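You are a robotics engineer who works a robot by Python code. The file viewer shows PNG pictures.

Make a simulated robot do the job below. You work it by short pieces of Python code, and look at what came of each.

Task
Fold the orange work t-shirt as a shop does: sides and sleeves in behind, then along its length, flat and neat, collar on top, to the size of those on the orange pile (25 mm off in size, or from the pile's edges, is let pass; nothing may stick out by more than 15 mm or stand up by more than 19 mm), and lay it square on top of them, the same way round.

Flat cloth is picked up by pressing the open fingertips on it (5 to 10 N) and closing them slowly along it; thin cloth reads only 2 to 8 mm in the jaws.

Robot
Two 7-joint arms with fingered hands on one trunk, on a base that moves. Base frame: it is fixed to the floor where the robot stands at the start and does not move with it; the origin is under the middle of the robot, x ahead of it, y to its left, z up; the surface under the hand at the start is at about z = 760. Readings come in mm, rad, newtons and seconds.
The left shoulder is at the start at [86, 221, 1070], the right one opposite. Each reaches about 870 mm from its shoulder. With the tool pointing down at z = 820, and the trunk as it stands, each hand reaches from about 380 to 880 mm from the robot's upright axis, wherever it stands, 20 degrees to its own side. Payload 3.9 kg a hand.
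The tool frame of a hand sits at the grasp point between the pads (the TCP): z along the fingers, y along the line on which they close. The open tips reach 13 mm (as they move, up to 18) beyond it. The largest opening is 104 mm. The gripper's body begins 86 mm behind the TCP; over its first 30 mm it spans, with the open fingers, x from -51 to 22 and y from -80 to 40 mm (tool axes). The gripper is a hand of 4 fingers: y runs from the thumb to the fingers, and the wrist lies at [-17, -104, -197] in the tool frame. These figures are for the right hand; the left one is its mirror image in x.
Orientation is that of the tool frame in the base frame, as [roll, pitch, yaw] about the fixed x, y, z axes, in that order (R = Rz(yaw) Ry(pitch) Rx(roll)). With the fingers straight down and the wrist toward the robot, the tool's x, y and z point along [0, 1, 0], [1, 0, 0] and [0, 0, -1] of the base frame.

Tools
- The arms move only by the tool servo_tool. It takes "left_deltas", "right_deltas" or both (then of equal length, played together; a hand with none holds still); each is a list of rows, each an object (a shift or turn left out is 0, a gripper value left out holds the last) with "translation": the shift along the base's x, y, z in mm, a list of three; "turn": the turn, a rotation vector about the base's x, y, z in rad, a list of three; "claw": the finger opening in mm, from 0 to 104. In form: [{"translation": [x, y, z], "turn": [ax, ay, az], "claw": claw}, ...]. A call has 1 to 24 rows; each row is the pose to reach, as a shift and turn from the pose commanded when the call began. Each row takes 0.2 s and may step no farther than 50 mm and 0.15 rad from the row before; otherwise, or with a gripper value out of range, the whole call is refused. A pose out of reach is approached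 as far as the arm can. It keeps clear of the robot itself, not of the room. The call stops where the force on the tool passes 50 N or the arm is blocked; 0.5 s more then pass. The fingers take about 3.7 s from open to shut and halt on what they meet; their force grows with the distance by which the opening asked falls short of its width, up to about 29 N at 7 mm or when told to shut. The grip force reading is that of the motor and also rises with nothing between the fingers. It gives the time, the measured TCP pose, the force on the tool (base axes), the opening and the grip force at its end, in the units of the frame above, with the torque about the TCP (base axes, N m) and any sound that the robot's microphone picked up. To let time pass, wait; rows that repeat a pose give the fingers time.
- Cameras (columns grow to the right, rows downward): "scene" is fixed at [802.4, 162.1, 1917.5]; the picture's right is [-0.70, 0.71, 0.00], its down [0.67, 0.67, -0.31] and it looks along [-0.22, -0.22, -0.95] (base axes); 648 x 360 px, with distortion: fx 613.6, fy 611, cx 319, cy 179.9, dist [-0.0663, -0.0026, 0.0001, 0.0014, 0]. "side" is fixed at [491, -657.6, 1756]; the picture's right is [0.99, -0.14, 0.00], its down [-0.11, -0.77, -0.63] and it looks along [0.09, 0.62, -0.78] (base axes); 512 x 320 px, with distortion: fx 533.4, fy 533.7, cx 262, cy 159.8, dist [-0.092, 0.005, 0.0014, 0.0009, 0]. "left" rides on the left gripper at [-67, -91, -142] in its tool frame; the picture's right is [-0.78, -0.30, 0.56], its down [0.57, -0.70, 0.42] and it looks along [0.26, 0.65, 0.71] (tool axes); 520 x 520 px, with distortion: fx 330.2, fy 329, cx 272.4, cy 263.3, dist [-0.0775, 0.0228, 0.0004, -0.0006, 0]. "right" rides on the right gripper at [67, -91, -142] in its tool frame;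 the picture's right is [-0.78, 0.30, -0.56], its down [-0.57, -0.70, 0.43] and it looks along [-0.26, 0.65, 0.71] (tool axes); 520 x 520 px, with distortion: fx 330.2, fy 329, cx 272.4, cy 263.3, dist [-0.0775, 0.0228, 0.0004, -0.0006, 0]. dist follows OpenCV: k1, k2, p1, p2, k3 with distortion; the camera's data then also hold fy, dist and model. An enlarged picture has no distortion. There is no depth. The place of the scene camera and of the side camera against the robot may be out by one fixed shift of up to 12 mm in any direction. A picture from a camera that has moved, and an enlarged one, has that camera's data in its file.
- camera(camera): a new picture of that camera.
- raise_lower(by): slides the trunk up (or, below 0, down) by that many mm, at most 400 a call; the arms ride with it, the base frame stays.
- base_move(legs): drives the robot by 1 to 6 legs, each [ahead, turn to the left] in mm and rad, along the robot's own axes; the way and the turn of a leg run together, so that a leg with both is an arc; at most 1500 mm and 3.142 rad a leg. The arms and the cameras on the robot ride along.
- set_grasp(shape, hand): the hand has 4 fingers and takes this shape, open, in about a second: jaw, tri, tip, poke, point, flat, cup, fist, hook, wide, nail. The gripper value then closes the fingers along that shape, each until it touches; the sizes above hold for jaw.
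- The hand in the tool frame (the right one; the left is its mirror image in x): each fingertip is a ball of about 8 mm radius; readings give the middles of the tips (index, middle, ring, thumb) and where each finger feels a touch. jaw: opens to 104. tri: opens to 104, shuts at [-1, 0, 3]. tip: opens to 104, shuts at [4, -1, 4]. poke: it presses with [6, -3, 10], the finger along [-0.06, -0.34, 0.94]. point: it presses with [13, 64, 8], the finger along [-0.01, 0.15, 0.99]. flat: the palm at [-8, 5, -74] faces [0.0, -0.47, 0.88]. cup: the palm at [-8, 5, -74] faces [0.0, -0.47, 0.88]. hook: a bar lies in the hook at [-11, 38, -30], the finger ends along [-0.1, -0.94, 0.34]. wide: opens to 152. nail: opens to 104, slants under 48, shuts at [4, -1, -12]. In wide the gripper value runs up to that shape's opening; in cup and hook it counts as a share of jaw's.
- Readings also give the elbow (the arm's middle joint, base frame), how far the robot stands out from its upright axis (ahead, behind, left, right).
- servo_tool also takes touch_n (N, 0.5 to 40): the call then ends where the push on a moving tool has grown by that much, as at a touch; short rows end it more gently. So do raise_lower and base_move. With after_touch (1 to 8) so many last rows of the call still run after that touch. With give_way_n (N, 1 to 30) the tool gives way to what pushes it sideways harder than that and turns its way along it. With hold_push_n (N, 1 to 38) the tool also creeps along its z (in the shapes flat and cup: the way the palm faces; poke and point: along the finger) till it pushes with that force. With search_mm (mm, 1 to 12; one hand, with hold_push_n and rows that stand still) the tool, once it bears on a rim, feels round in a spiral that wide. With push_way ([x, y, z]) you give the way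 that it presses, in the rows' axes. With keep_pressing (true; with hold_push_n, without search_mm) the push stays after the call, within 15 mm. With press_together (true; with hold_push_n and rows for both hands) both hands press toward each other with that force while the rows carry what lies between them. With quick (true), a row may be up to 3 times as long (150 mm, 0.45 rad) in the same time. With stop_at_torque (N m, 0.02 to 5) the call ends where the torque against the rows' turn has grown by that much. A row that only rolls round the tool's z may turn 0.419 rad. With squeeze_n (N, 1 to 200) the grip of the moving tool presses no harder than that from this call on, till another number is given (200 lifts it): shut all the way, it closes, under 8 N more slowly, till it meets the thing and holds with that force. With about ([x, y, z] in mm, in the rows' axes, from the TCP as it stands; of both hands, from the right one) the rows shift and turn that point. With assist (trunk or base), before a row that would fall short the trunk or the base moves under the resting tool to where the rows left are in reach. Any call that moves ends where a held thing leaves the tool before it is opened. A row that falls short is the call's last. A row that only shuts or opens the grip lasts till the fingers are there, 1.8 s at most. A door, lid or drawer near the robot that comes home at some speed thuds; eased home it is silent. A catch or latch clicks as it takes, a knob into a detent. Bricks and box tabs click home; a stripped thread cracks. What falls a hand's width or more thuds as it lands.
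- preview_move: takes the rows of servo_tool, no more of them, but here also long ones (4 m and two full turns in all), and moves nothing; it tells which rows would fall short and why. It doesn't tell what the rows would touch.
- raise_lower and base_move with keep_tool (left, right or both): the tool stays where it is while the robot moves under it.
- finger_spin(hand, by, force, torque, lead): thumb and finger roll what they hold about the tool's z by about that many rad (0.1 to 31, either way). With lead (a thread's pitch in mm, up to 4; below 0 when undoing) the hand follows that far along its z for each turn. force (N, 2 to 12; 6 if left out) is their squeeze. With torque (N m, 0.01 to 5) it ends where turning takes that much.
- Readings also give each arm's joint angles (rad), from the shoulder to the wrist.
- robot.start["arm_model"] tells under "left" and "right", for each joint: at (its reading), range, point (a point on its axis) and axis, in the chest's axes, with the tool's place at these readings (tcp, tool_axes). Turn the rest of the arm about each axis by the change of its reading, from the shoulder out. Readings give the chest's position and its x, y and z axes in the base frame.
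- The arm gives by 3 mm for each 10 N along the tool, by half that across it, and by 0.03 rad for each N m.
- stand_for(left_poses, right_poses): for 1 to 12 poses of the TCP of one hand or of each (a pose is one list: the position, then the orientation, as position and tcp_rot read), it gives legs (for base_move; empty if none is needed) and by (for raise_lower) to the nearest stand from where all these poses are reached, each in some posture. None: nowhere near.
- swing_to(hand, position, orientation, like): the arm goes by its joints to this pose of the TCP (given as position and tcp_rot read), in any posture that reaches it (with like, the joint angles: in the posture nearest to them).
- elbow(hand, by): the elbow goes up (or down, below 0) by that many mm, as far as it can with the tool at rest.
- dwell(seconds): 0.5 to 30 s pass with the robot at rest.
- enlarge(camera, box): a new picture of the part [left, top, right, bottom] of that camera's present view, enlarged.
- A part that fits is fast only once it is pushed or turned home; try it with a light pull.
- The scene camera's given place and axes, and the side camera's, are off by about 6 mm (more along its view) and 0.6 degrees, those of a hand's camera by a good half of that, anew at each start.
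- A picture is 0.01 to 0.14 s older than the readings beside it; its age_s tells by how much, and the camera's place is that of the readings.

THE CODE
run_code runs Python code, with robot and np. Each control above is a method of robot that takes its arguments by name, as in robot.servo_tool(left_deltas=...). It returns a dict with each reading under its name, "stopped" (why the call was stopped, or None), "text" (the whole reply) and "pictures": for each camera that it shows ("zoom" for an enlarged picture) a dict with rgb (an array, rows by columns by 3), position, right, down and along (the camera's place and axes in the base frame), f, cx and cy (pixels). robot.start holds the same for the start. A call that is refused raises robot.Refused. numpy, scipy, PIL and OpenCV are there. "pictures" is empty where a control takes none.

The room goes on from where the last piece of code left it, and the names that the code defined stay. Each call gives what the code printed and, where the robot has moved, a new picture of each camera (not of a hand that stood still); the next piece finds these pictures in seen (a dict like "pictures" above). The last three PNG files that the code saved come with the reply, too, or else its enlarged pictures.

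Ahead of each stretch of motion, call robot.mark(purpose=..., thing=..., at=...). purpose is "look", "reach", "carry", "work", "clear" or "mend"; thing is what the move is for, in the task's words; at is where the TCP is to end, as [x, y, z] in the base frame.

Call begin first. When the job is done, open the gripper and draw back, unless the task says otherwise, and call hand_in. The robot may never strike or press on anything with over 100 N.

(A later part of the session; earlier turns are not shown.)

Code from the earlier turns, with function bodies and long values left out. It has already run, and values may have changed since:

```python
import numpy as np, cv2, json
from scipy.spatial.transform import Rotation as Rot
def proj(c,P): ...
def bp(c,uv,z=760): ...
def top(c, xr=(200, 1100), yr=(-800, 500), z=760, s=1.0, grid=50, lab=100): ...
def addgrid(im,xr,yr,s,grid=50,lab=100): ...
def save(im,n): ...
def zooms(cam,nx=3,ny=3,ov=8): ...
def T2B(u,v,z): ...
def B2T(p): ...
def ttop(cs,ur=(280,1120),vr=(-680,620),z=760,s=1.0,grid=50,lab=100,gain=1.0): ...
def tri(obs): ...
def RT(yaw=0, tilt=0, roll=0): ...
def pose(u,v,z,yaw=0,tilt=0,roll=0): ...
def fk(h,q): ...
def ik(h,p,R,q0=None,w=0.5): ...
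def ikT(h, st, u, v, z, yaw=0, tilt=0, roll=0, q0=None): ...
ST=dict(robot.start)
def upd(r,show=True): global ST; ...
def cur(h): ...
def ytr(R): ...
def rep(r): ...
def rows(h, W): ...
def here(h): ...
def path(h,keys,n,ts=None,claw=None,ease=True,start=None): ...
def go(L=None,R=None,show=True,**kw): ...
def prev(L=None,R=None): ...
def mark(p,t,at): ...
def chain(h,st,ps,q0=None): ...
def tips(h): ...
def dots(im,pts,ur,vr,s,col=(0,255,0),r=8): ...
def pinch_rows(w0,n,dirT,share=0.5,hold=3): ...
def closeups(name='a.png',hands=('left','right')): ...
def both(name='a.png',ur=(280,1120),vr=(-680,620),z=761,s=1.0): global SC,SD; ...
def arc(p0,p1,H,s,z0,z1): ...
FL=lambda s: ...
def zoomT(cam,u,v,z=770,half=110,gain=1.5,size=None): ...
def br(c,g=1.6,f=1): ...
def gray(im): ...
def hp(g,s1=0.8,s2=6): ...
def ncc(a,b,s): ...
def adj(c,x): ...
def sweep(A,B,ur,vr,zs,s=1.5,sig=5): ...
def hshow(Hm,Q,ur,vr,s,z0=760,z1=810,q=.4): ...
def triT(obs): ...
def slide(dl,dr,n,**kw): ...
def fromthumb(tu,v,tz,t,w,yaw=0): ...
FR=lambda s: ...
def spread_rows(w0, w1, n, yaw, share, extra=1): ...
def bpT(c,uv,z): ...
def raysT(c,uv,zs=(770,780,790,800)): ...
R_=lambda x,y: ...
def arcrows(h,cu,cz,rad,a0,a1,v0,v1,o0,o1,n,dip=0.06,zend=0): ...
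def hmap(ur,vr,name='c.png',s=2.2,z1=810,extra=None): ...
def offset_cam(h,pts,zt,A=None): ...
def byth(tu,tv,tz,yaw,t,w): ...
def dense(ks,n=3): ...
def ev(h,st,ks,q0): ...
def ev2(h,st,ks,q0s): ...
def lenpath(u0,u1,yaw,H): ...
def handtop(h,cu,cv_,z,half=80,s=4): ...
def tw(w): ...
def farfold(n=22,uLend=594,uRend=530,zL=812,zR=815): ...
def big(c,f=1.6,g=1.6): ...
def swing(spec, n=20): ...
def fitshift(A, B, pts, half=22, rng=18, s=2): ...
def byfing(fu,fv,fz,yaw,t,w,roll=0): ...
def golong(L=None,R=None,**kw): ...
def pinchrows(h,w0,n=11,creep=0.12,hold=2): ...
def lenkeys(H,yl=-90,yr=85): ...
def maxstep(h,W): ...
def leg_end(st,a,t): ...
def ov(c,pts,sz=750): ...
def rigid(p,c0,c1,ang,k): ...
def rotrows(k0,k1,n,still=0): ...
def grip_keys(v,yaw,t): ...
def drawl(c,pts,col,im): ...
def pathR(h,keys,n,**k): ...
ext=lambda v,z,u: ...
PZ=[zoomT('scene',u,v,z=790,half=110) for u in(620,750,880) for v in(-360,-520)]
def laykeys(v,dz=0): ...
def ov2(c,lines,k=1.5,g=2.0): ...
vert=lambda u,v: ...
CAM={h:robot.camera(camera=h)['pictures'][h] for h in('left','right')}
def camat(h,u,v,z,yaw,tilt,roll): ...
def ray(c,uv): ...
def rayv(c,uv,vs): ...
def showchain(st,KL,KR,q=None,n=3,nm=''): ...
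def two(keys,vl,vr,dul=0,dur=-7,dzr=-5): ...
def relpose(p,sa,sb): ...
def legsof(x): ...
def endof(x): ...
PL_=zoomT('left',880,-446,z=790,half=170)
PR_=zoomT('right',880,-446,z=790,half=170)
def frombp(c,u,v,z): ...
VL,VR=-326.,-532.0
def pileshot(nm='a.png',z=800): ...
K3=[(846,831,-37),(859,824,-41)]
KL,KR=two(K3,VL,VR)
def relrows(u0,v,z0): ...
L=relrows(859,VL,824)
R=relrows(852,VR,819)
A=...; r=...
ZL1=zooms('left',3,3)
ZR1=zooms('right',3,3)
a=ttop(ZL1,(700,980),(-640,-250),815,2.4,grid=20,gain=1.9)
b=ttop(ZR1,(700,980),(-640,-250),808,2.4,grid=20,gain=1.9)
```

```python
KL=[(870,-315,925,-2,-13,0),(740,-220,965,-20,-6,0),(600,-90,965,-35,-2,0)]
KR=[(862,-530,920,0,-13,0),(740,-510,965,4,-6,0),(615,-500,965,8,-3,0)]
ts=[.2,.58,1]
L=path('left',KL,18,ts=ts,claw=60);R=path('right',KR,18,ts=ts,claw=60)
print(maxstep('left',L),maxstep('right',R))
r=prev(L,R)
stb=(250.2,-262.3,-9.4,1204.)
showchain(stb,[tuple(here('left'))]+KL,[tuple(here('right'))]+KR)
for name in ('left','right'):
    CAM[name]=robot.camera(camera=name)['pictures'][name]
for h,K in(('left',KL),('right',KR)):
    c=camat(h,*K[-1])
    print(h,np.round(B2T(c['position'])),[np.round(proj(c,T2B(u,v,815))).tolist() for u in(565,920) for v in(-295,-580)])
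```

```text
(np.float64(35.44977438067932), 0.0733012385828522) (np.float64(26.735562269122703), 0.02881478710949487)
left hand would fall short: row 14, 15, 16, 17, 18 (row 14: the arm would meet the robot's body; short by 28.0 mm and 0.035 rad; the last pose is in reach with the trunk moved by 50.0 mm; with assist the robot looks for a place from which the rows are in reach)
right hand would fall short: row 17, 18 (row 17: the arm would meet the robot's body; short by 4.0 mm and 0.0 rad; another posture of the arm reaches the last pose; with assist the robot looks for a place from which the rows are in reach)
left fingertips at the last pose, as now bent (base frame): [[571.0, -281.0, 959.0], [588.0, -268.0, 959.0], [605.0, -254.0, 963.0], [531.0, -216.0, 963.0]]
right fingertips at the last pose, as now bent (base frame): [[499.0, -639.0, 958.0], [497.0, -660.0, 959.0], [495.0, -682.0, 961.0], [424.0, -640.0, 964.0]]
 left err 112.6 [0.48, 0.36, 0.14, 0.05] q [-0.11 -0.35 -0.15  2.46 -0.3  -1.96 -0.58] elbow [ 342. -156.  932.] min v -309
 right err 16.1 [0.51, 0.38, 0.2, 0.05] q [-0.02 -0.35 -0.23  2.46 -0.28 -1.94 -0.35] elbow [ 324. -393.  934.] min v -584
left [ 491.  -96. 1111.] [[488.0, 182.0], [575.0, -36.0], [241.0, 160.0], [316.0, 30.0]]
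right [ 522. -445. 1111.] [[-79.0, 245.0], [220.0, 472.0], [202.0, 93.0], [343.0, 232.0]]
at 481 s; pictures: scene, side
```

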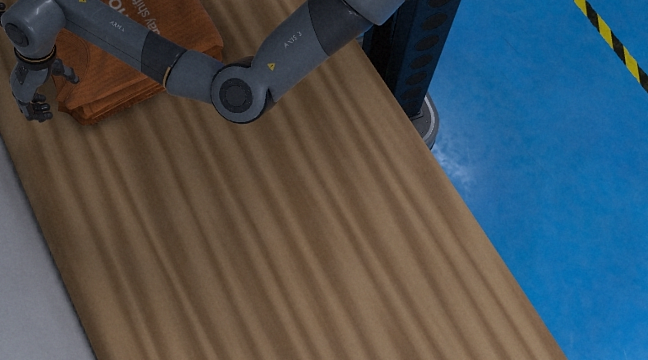

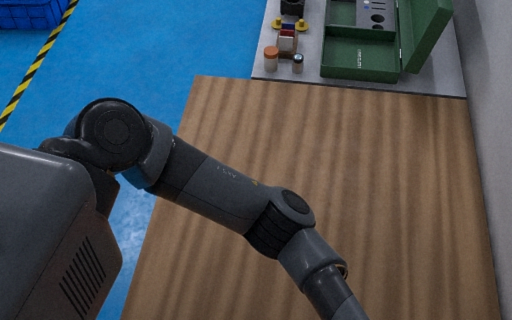

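```python
sc=robot.camera(camera='scene')['pictures']['scene'];sd=robot.camera(camera='side')['pictures']['side']
save(np.hstack([ttop(sc,(-800,500),(-800,600),0,.4,grid=100,lab=200,gain=1.3),ttop(sd,(-800,500),(-800,600),0,.4,grid=100,lab=200,gain=1.3)]),'a.png')
print(ST['stands out'],ST['trunk travel left (down, up)'])
for back in (260,300,340):
  for h in('left','right'):
    p=here(h).copy();p[0]-=back*np.cos(np.radians(9.4));p[1]+=back*np.sin(np.radians(9.4));p[2]+=130
    c=camat(h,*p)
    print(back,h,np.round(p[:3]),np.round(B2T(c['position'])),[np.round(proj(c,T2B(u,v,815))).tolist() for u in(565,920) for v in(-295,-580)])
```

```text
[760.0, 240.0, 340.0, 330.0] [-658.0, 282.0]
260 left [ 643. -283. 1009.] [ 596. -351. 1172.] [[407.0, 398.0], [736.0, 222.0], [254.0, 155.0], [432.0, 8.0]]
260 right [ 636. -490. 1005.] [ 590. -422. 1166.] [[-48.0, 287.0], [228.0, 436.0], [184.0, 58.0], [346.0, 195.0]]
300 left [ 603. -277. 1009.] [ 557. -344. 1172.] [[390.0, 358.0], [691.0, 182.0], [247.0, 135.0], [417.0, -9.0]]
300 right [ 597. -483. 1005.] [ 550. -415. 1166.] [[-5.0, 254.0], [251.0, 404.0], [205.0, 46.0], [358.0, 180.0]]
340 left [ 564. -270. 1009.] [ 517. -338. 1172.] [[374.0, 321.0], [653.0, 146.0], [239.0, 116.0], [402.0, -26.0]]
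340 right [ 557. -477. 1005.] [ 511. -409. 1166.] [[33.0, 225.0], [271.0, 373.0], [224.0, 36.0], [369.0, 166.0]]
at 481 s; pictures: a.png
```

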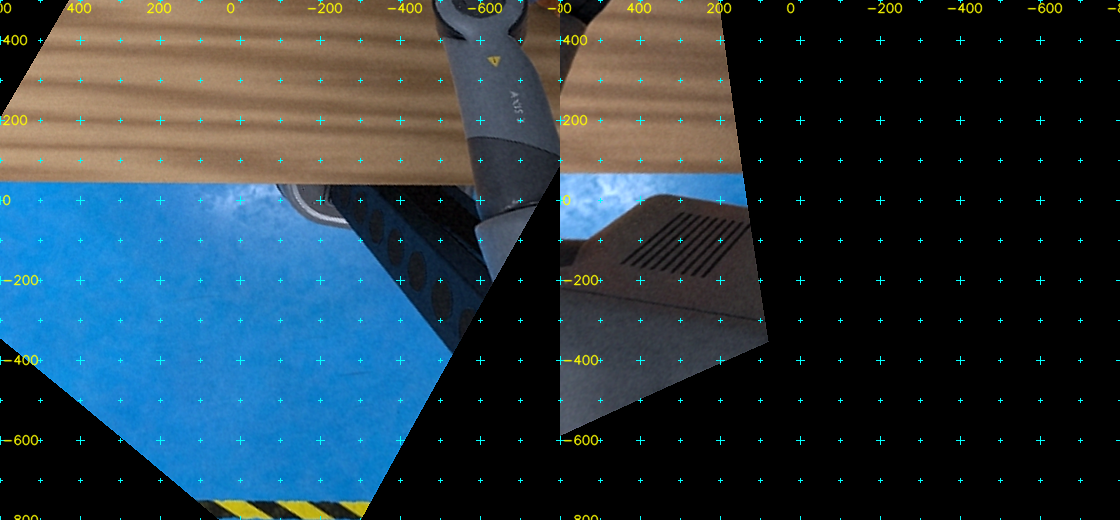

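```python
mark('clear','draw back from the orange pile',(564,-270,1009))
r=upd(robot.raise_lower(by=130),False)
ZL2=zooms('left',3,3);ZR2=zooms('right',3,3)
r=upd(robot.base_move(legs=[[-340,0.0]]))
A=pileshot(z=805)
```

```text
t 486.0 stopped: None
  left T [ 564.6 -273.2 1007.1] ytr [  0.1 -16.8   0.1] F [ 0.7 -0.1 -0.7] w 58.7 g 0.1 q [ 0.91  0.34 -0.82  1.32  0.58 -1.52  1.04]
  right T [ 557.5 -479.7 1002.6] ytr [ -0.6 -16.8  -0. ] F [ 0.3 -0.8 -0.2] w 58.0 g 0.1 q [ 0.75  0.26 -0.32  1.23  0.4  -1.5   0.27]
  base [ -85.  -204.5] -9.2 chest z 1335.5
at 486 s; pictures: scene, right, left, side, a.png, b.png
```

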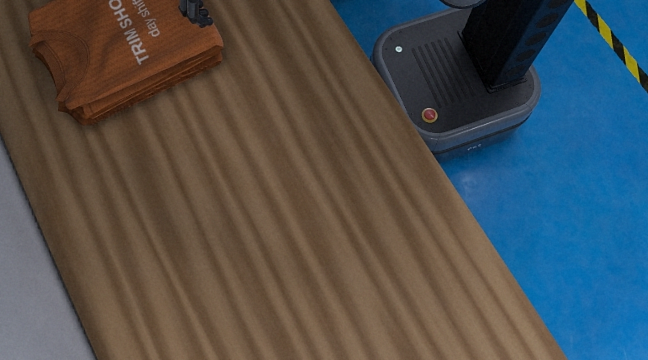

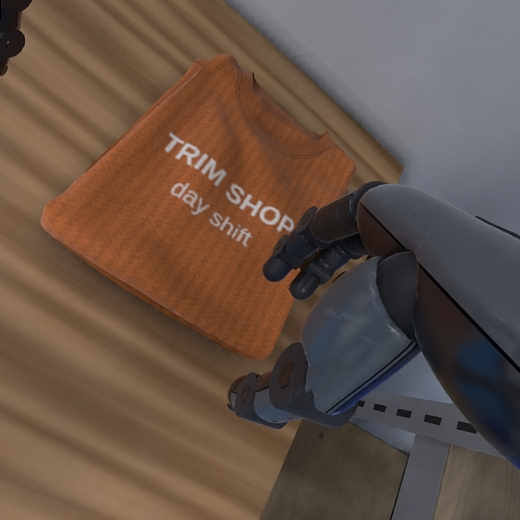

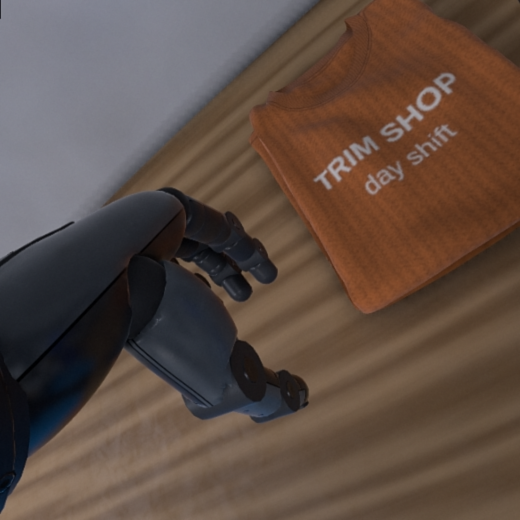

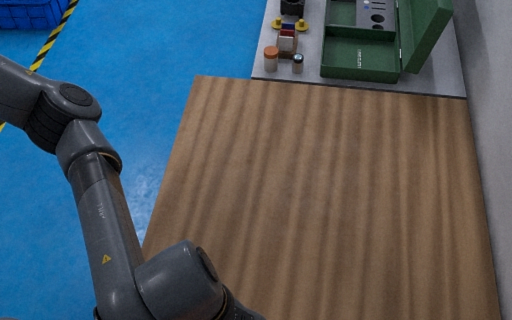

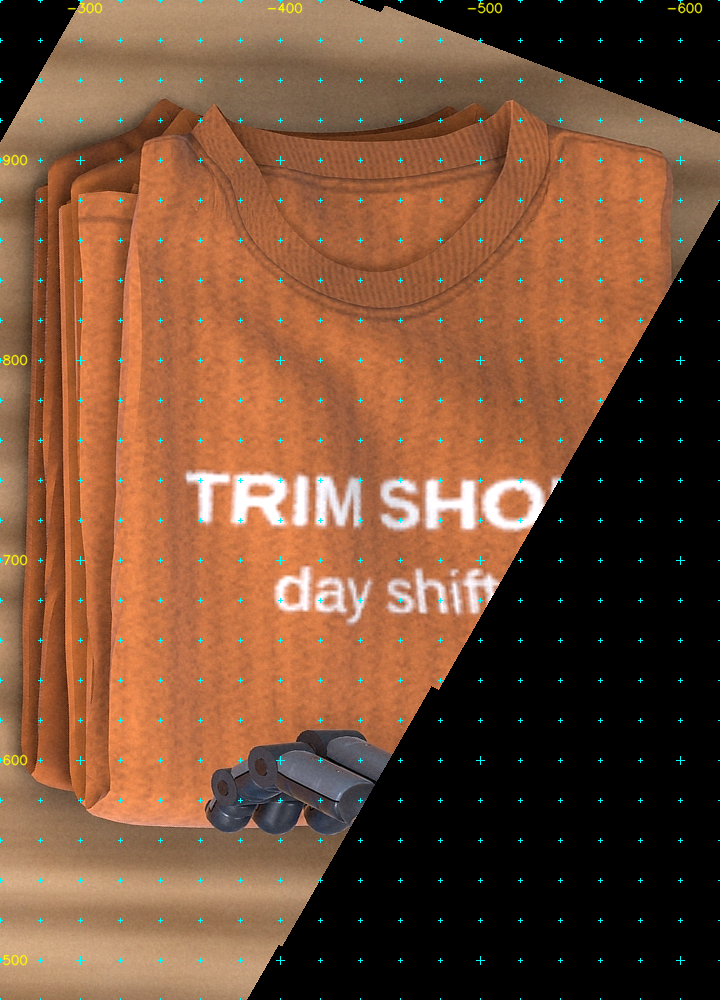

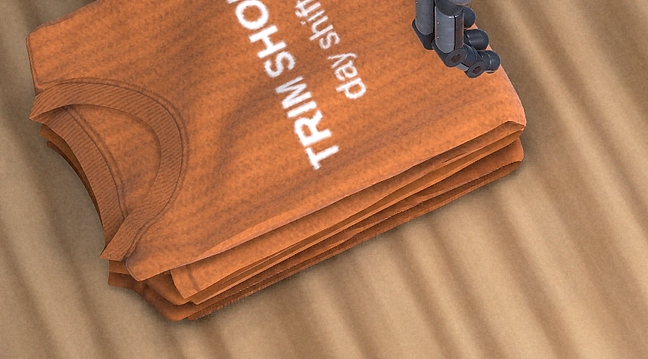

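```python
ZL3=zooms('left',4,4);ZR3=zooms('right',4,4)
ZS3=[]
for x in (15,80,145):
    for y in (0,35,70,105):
        ZS3.append(robot.enlarge(camera='scene',box=[x,y,x+108,y+60])['pictures']['zoom'])
ZSall=zooms('scene',4,4)
a=ttop(ZL3,(500,980),(-640,-250),815,1.6,grid=20,gain=1.9);b=ttop(ZR3,(500,980),(-640,-250),810,1.6,grid=20,gain=1.9)
save(np.hstack([a,b]),'a.png')
a=ttop(ZL3,(400,1070),(-680,0),760,.8,grid=50,gain=1.9);b=ttop(ZR3,(400,1070),(-680,0),760,.8,grid=50,gain=1.9);c=ttop(ZSall,(400,1070),(-680,0),760,.8,grid=50,gain=1.6)
save(np.hstack([a,b,c]),'b.png')
```

```text
at 486 s; pictures: a.png, b.png
```

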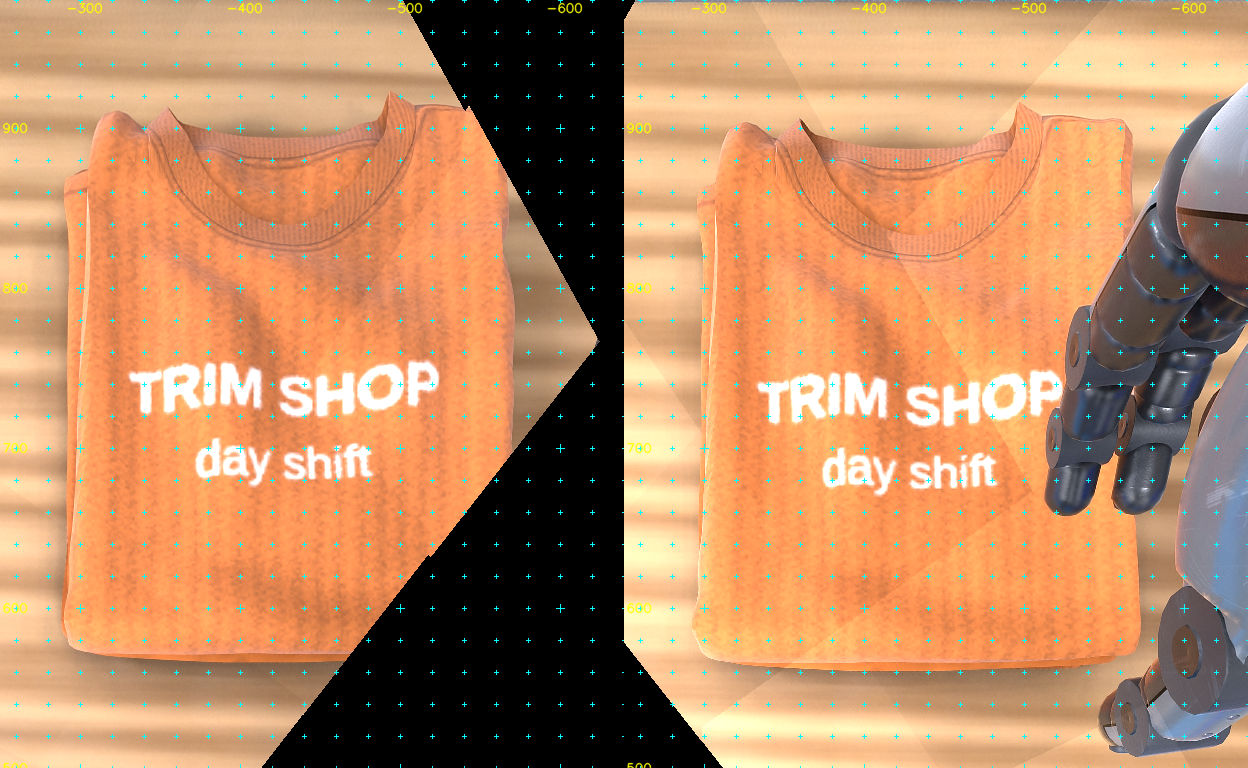

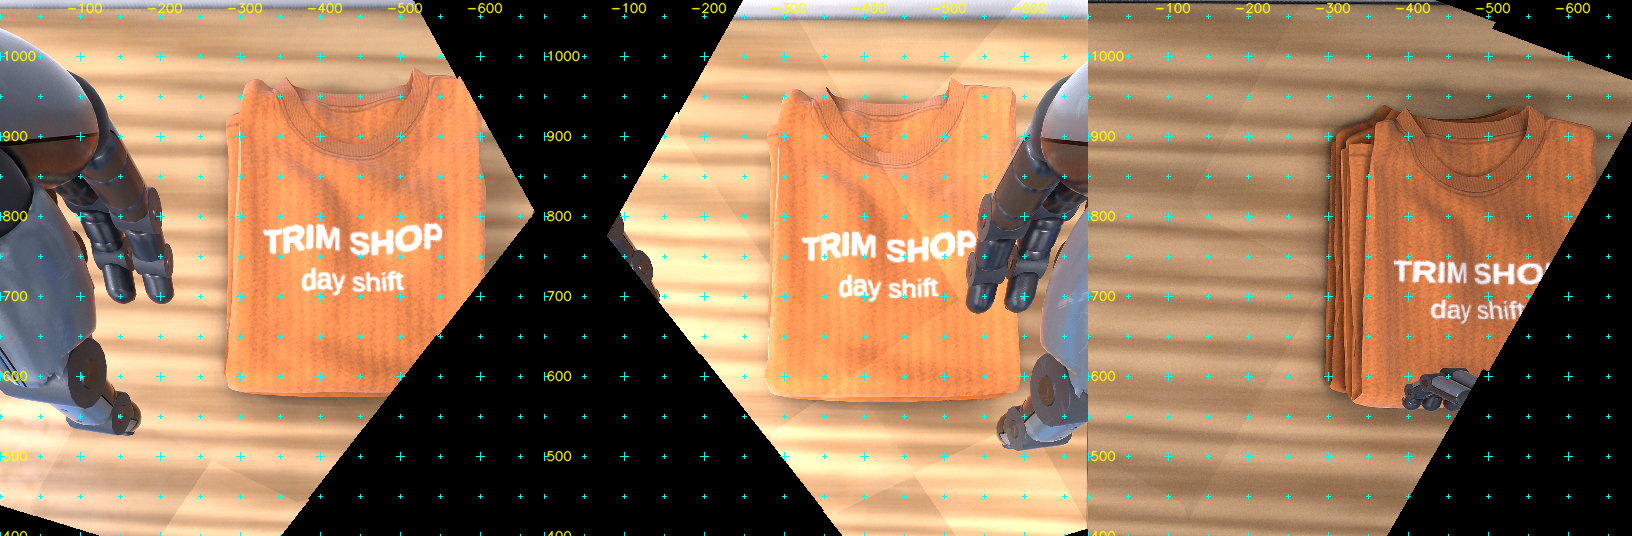

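```python
ZSt=[]
for (u,v) in [(850,-220),(960,-220),(980,-330),(740,-240),(620,-240),(500,-260),(500,-350),(980,-430)]:
    try: ZSt.append(zoomT('scene',u,v,760,half=75))
    except Exception as e: print(e)
ptsL=[(860,-230,760),(960,-230,760),(980,-290,760),(620,-230,760),(500,-270,760),(500,-330,760),(700,-250,760)]
ptsR=[(860,-230,760),(960,-250,760),(980,-290,760),(760,-220,760),(620,-240,760),(520,-330,760),(700,-230,760)]
fl=fitshift(ZSt,ZL3,ptsL,half=26,rng=22);fr=fitshift(ZSt,ZR3,ptsR,half=26,rng=22)
print(fl,fr)
for p in ptsL: print(p,np.round(fitshift(ZSt,ZL3,[p],half=26,rng=22),2))
```

```text
(np.float32(0.522826), np.float64(-5.5), np.float64(-12.5), np.float64(8.0)) (np.float32(0.37298414), np.float64(4.0), np.float64(5.5), np.float64(8.0))
(860, -230, 760) [ 0.56 -5.5  -6.    8.  ]
(960, -230, 760) [ 0.51  5.5  -9.   -2.  ]
(980, -290, 760) [  0.65  10.5  -16.5   -6.  ]
(620, -230, 760) [  0.64  -5.5  -13.5    8.  ]
(500, -270, 760) [  0.47  -5.5  -20.     4.  ]
(500, -330, 760) [  0.69  -5.5  -12.5    2.  ]
(700, -250, 760) [ 0.68  1.    5.   -6.  ]
at 486 s; pictures: 2551_zoom.png, 2552_zoom.png, 2553_zoom.png
```

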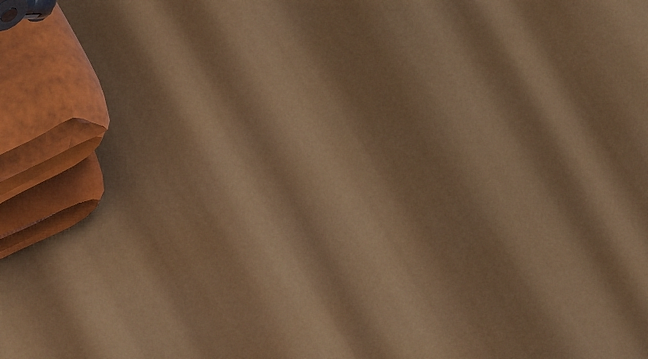

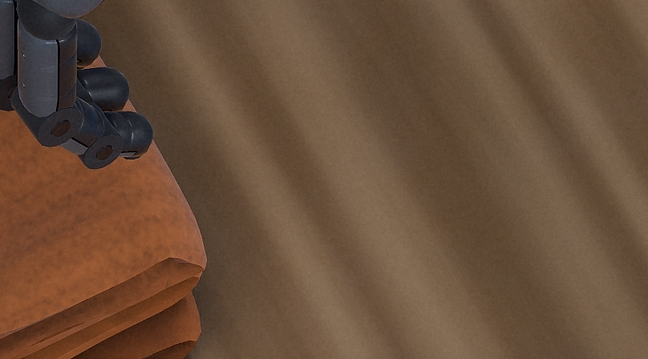

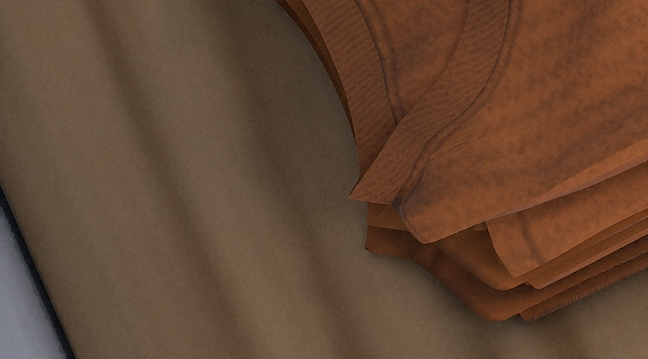

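```python
from scipy.optimize import least_squares
def match2(A,B,u,v,z,half=16,rng=16,s=2):
    a0=ttop(A,(u-half,u+half),(v-half,v+half),z,s,grid=0);b0=ttop(B,(u-half-rng,u+half+rng),(v-half-rng,v+half+rng),z,s,grid=0)
    if (a0.sum(2)==0).any(): return None
    a=np.clip(hp(gray(a0),1.0,5),-.06,.06).astype(np.float32);b=np.clip(hp(gray(b0),1.0,5),-.06,.06).astype(np.float32)
    m=cv2.matchTemplate(b,a,cv2.TM_CCOEFF_NORMED);m[~np.isfinite(m)]=0
    i=np.unravel_index(m.argmax(),m.shape)
    return m.max(),rng-i[0]/s,rng-i[1]/s
def match1(A,B,u,v,z=760,half=45,hw=14,rng=16,s=2):
    a0=ttop(A,(u-half,u+half),(v-hw,v+hw),z,s,grid=0);b0=ttop(B,(u-half-rng,u+half+rng),(v-hw,v+hw),z,s,grid=0)
    if (a0.sum(2)==0).any() or (b0.sum(2)==0).any(): return None
    from scipy.ndimage import gaussian_filter1d as g1
    a=np.log(a0.mean((1,2)));b=np.log(b0.mean((1,2)));a=g1(a,1.5)-g1(a,16);b=g1(b,1.5)-g1(b,16)
    m=cv2.matchTemplate(b[:,None].astype(np.float32),a[:,None].astype(np.float32),cv2.TM_CCOEFF_NORMED)[:,0]
    return m.max(),rng-m.argmax()/s
def calib(A,At,B,z0=815,ur=(590,900),vr=(-560,-320)):
    T=[];C=[]
    for u in range(440,1000,45):
        for v in (-110,-150,-190,-230,-260,-320,-380,-440):
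            if v<-270 and 490<u<1000: continue
            m=match1(At,B,u,v)
            if m and m[0]>.88 and abs(m[1])<15: T.append((u,v,m[1]))
    for u in range(ur[0],ur[1],22):
        for v in range(vr[0],vr[1],22):
            m=match2(A,B,u,v,z0,rng=22)
            if m and m[0]>.5: C.append((u,v,m[1],m[2]))
    T=np.array(T);C=np.array(C);pa=np.array(A[0]['position']);pb=np.array(B[0]['position'])
    da=T2B(C[:,0],C[:,1],np.full(len(C),z0))-pa;db=T2B(C[:,0]+C[:,2],C[:,1]+C[:,3],np.full(len(C),z0))-pb
    dt=T2B(T[:,0]+T[:,2],T[:,1],np.full(len(T),760))-pb
    def res(x):
        Rm=Rot.from_rotvec(x[3:]).as_matrix();p=pb+x[:3];d=db@Rm.T;n=np.cross(da,d);n/=np.linalg.norm(n,axis=1)[:,None]
        e=n@(p-pa);d2=dt@Rm.T;q=B2T(p+d2*((760-p[2])/d2[:,2])[:,None])
        return np.r_[e/.6,(q[:,0]-T[:,0])/1.0,x[:3]/10,x[3:]/.012]
    o=least_squares(res,np.zeros(6),loss='soft_l1',x_scale=[1,1,1,.002,.002,.002]);r=res(o.x)
    print('n',len(T),len(C),'x',np.round(B2T(o.x[:3]),1),np.round(np.degrees(o.x[3:]),2),'med res',np.median(abs(r[:len(C)]))*.6,np.median(abs(r[len(C):-6])))
    return o.x
xl=calib(ZS3,ZSall,ZL3);xr=calib(ZS3,ZSall,ZR3,z0=812)
ur=(540,950);vr=(-610,-280);s=2.2
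out=[];HM={}
for nm,B in(('l',adj(ZL3,xl)),('r',adj(ZR3,xr))):
    Hm,Q=sweep(ZS3,B,ur,vr,np.arange(785,850,1.),s=s,sig=3.6*s);HM[nm]=(Hm,Q)
    out.append(hshow(Hm,Q,ur,vr,s,z0=790,z1=840))
    print(nm,np.percentile(Hm[Q>.55],[5,25,50,75,95,99]))
save(np.hstack(out),'a.png')
```

```text
n 33 68 x [ -6.1 -12.6   6.5] [ 0.02 -0.22  0.04] med res 0.12473438726071004 0.17113584435804796
n 17 50 x [ -1.7 -10.5  11.1] [-0.09 -0.41  0.04] med res 0.14618411529188985 0.28311519060696355
l [794. 818. 823. 826. 831. 833.]
r [801. 818. 822. 826. 831. 833.]
at 486 s; pictures: a.png
```

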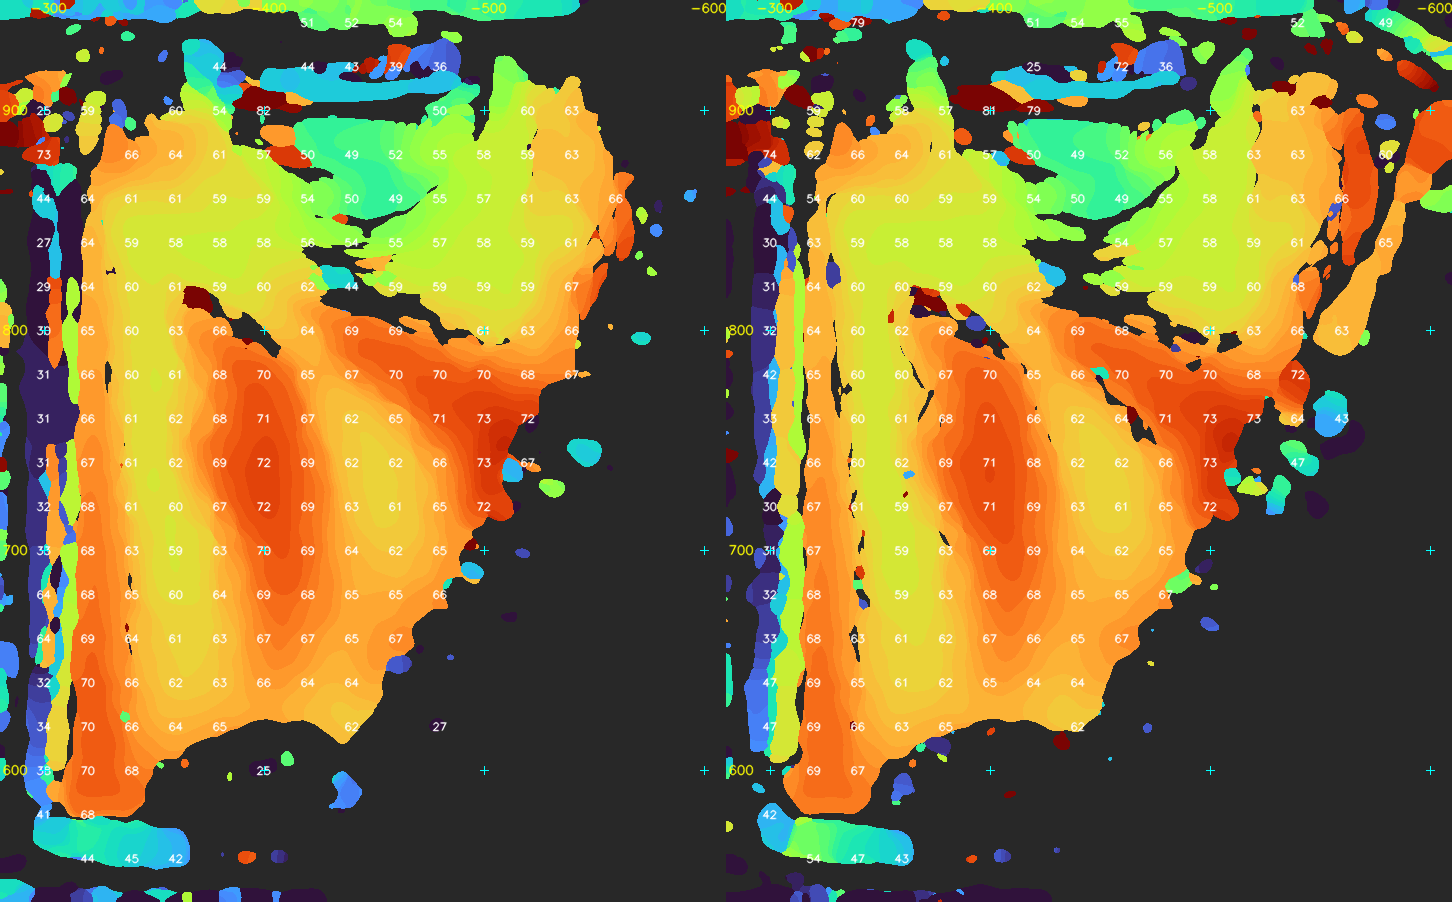

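```python
Hm,Q=HM['l'];ur=(540,950);vr=(-610,-280);s=2.2
def calib3(A,B):
    C=[]
    for u in range(680,900,14):
        for v in range(-540,-325,14):
            i,j=int((ur[1]-u)*s),int((vr[1]-v)*s)
            if Q[i,j]<.6: continue
            m=match2(A,B,u,v,Hm[i,j],half=12,rng=22)
            if m and m[0]>.55: C.append((u,v,Hm[i,j],m[1],m[2]))
    C=np.array(C);pb=np.array(B[0]['position']);d=T2B(C[:,0]+C[:,3],C[:,1]+C[:,4],C[:,2])-pb
    def res(x):
        p=pb+x[:3];d2=d@Rot.from_rotvec(x[3:]).as_matrix().T;q=B2T(p+d2*((C[:,2]-p[2])/d2[:,2])[:,None])
        return np.r_[(q[:,:2]-C[:,:2]).ravel()/.6,x[:3]/10,x[3:]/.012]
    o=least_squares(res,np.zeros(6),loss='soft_l1',x_scale=[1,1,1,.002,.002,.002]);print(len(C),np.round(B2T(o.x[:3]),1),np.round(np.degrees(o.x[3:]),2),np.median(abs(res(o.x)[:-6]))*.6)
    return o.x
x2=calib3(ZS3,ZR2);x2l=calib3(ZS3,ZL2)
R2=adj(ZR2,x2);L2=adj(ZL2,x2l);R3=adj(ZR3,xr);L3=adj(ZL3,xl)
out=[]
for nm,A_,B_ in(('r2l3',R2,L3),('r2r3',R2,R3)):
    H2,Q2=sweep(A_,B_,ur,vr,np.arange(795,850,1.),s=s,sig=3.6*s);HM[nm]=(H2,Q2)
    out.append(hshow(H2,Q2,ur,vr,s,z0=790,z1=840))
save(np.hstack(out),'a.png')
save(np.hstack([ttop(R2,ur,vr,822,s,grid=20,gain=1.8),ttop(R3,ur,vr,822,s,grid=20,gain=1.7)]),'b.png')
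for n in('PZ','PS','PL_','PR_'):
    o=globals()[n];print(n,type(o),len(o), np.round(B2T((o[0] if isinstance(o,list) else o)['position'])))
```

```text
52 [  4.2 -12.1  14.3] [0.01 0.02 0.13] 0.21941934340443936
83 [ -3.9 -51.1  -3.9] [ 5.8  -2.   -0.17] 0.9516642590764661
PZ <class 'list'> 6 [ 731.  368. 1918.]
PS <class 'dict'> 9 [ 731.  368. 1918.]
PL_ <class 'dict'> 9 [ 488. -280. 1267.]
PR_ <class 'dict'> 9 [ 470. -350. 1260.]
at 486 s; pictures: a.png, b.png
```

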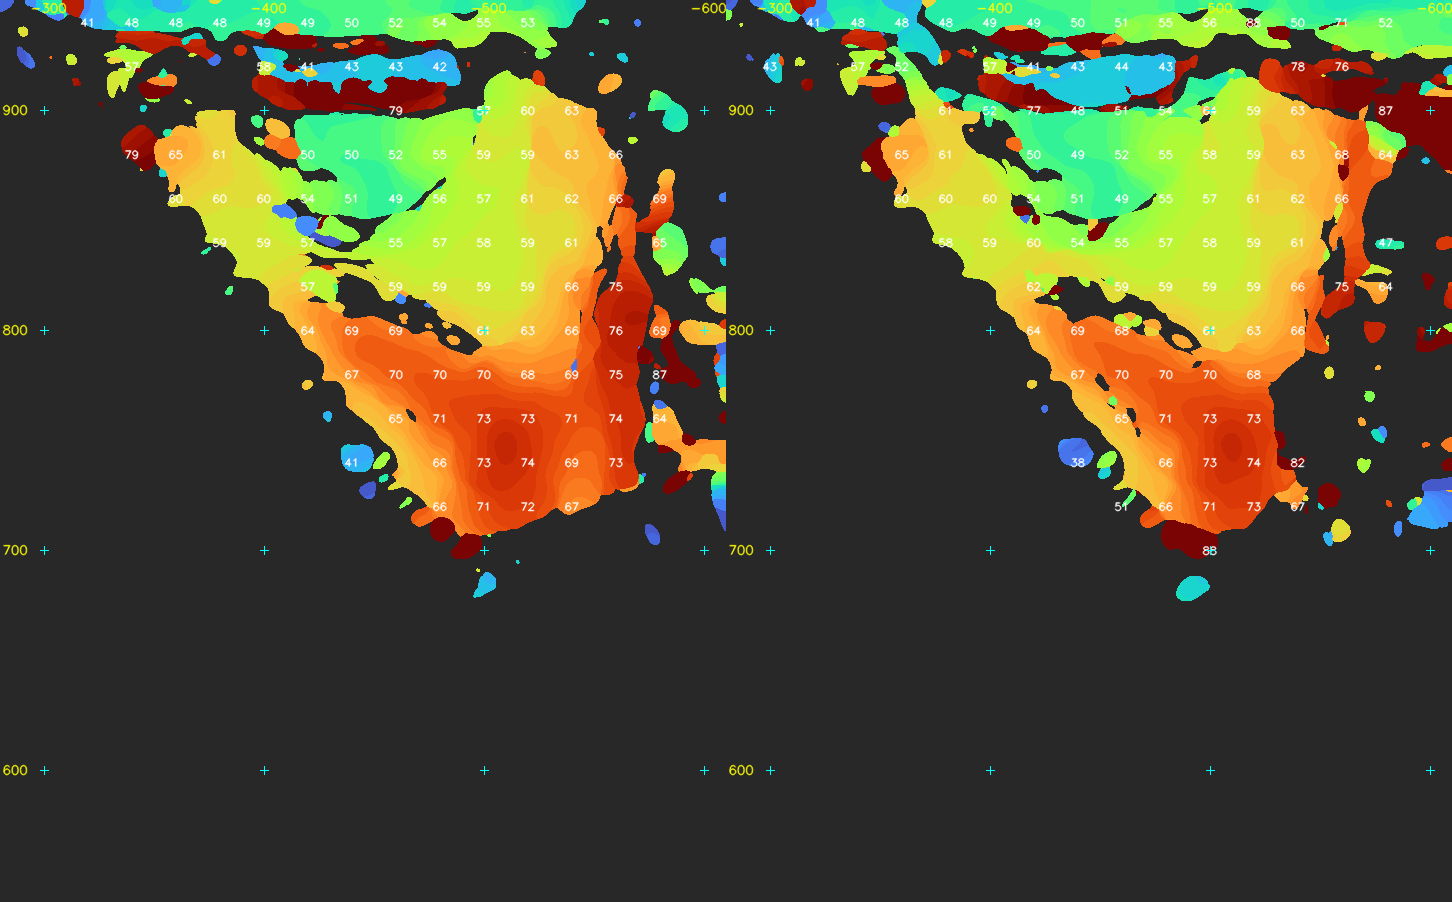

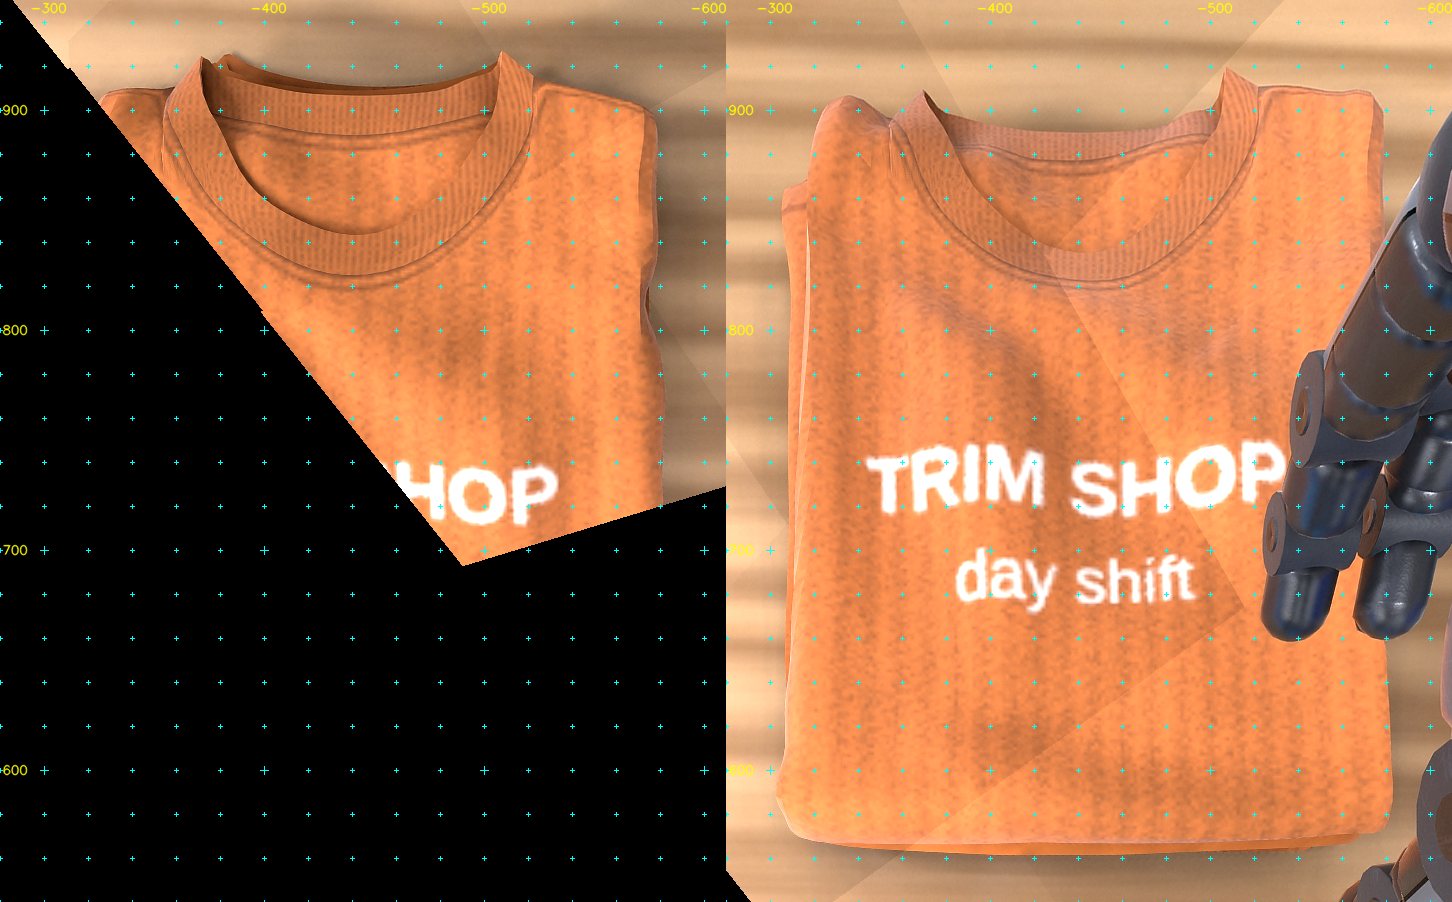

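```python
ur=(540,950);vr=(-610,-280);s=2.2
out=[]
for B_ in ([PL_],[PR_]):
    try:
        x=calib(PZ,ZSall,B_,z0=800)
    except Exception as e:
        print('calib fail',e);x=np.r_[T2B(-4,-11,8),0,0,0]
    Bc=adj(B_,x)
    H2,Q2=sweep(PZ,Bc,ur,vr,np.arange(775,825,1.),s=s,sig=6*s)
    print(np.percentile(H2[Q2>.5],[5,25,50,75,95]) if (Q2>.5).any() else None)
    out.append(hshow(H2,Q2,ur,vr,s,z0=780,z1=830,q=.35));out.append(ttop(Bc,ur,vr,800,s,grid=20,gain=1.7))
save(np.hstack(out[:2]),'a.png');save(np.hstack(out[2:]),'b.png')
save(ttop(PZ,ur,vr,800,s,grid=20,gain=1.6),'c.png')
```

```text
calib fail too many indices for array: array is 1-dimensional, but 2 were indexed
[792. 798. 802. 807. 821.]
calib fail too many indices for array: array is 1-dimensional, but 2 were indexed
[779. 786. 790. 796. 806.]
at 486 s; pictures: a.png, b.png, c.png
```

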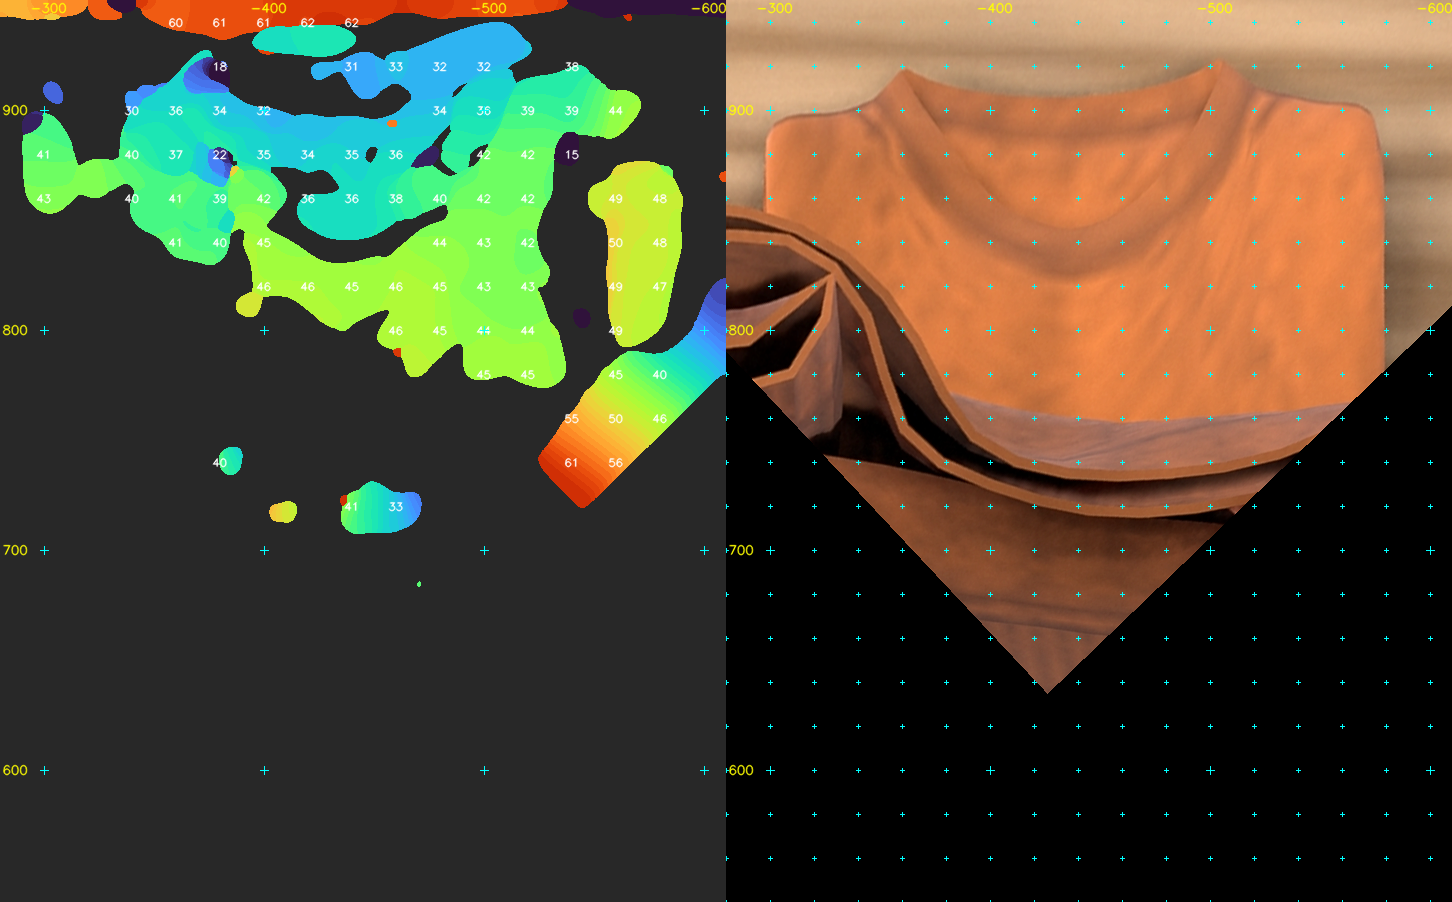

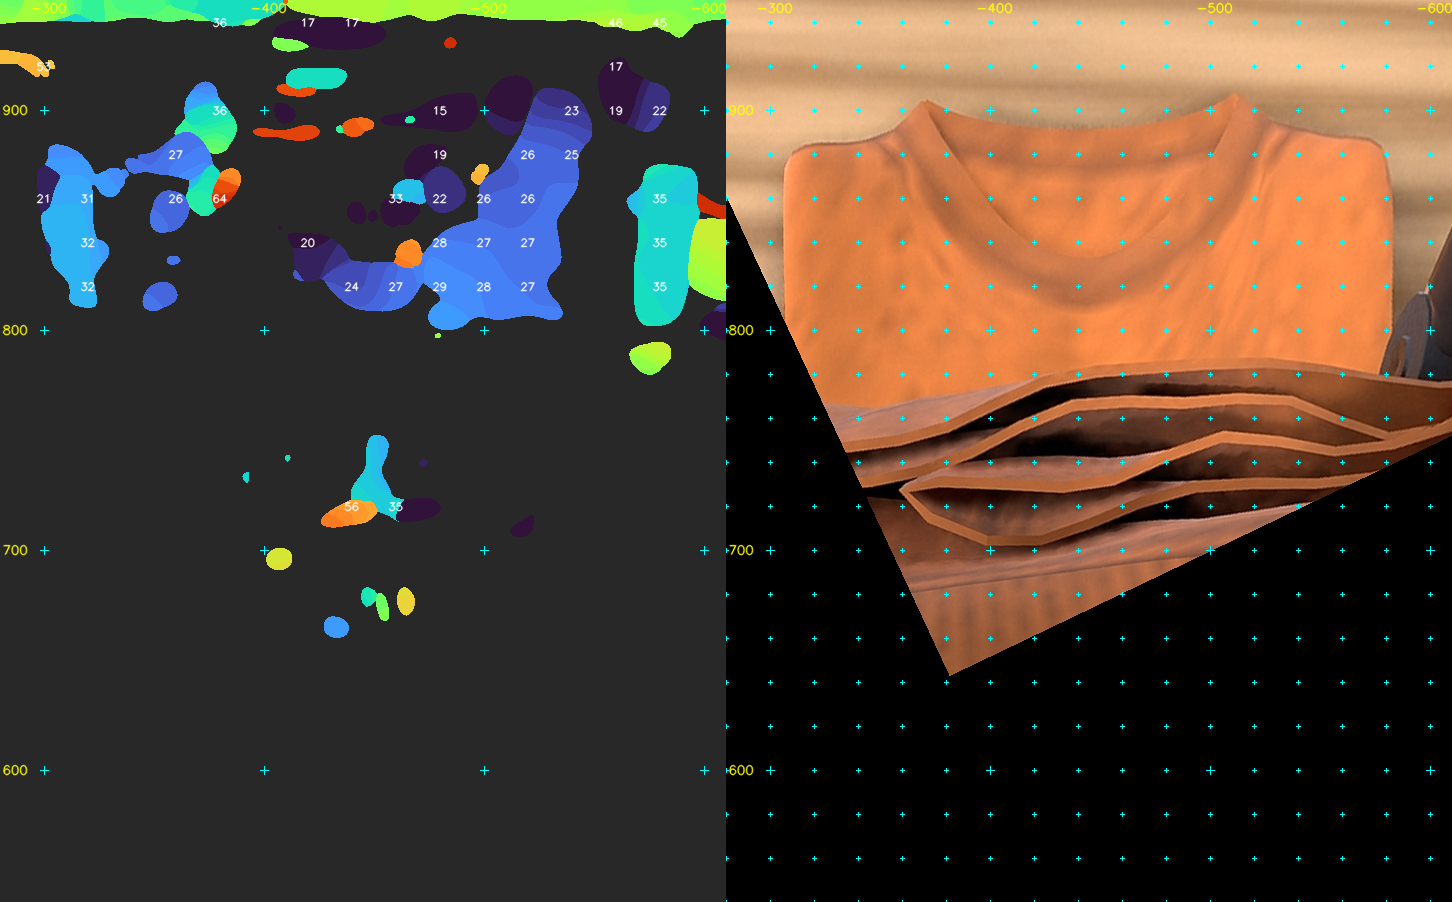

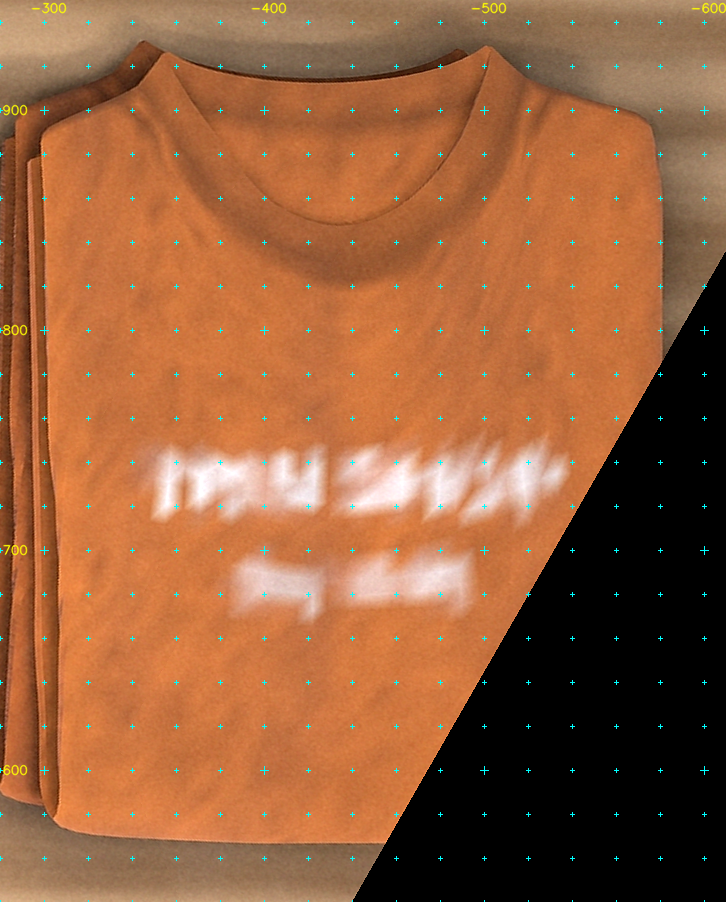

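```python
zl=adj(zoomT('left',850,-310,812,half=75),xl);zr=adj(zoomT('right',850,-310,812,half=75),xr);zs=zoomT('scene',850,-310,812,half=70)
ur=(760,940);vr=(-380,-270);s=4.5
ims=[ttop(c,ur,vr,z,s,grid=10,lab=20,gain=g) for c,z,g in((zl,806,1.9),(zl,822,1.9),(zs,806,1.7))]
save(np.hstack(ims),'a.png')
ims=[ttop(c,ur,vr,z,s,grid=10,lab=20,gain=g) for c,z,g in((zr,806,1.9),(zs,822,1.7),(adj(ZL1,calib3(ZS3,ZL1)),806,1.9))]
save(np.hstack(ims),'b.png')
```

```text
Traceback (most recent call last):
  File "code248", line 5, in <module>
    ims=[ttop(c,ur,vr,z,s,grid=10,lab=20,gain=g) for c,z,g in((zr,806,1.9),(zs,822,1.7),(adj(ZL1,calib3(ZS3,ZL1)),806,1.9))]
                                                                                                 ~~~~~~^^^^^^^^^
  File "code246", line 7, in calib3
    if Q[i,j]<.6: continue
       ~^^^^^
IndexError: index 1170 is out of bounds for axis 0 with size 902
at 486 s; pictures: a.png
```

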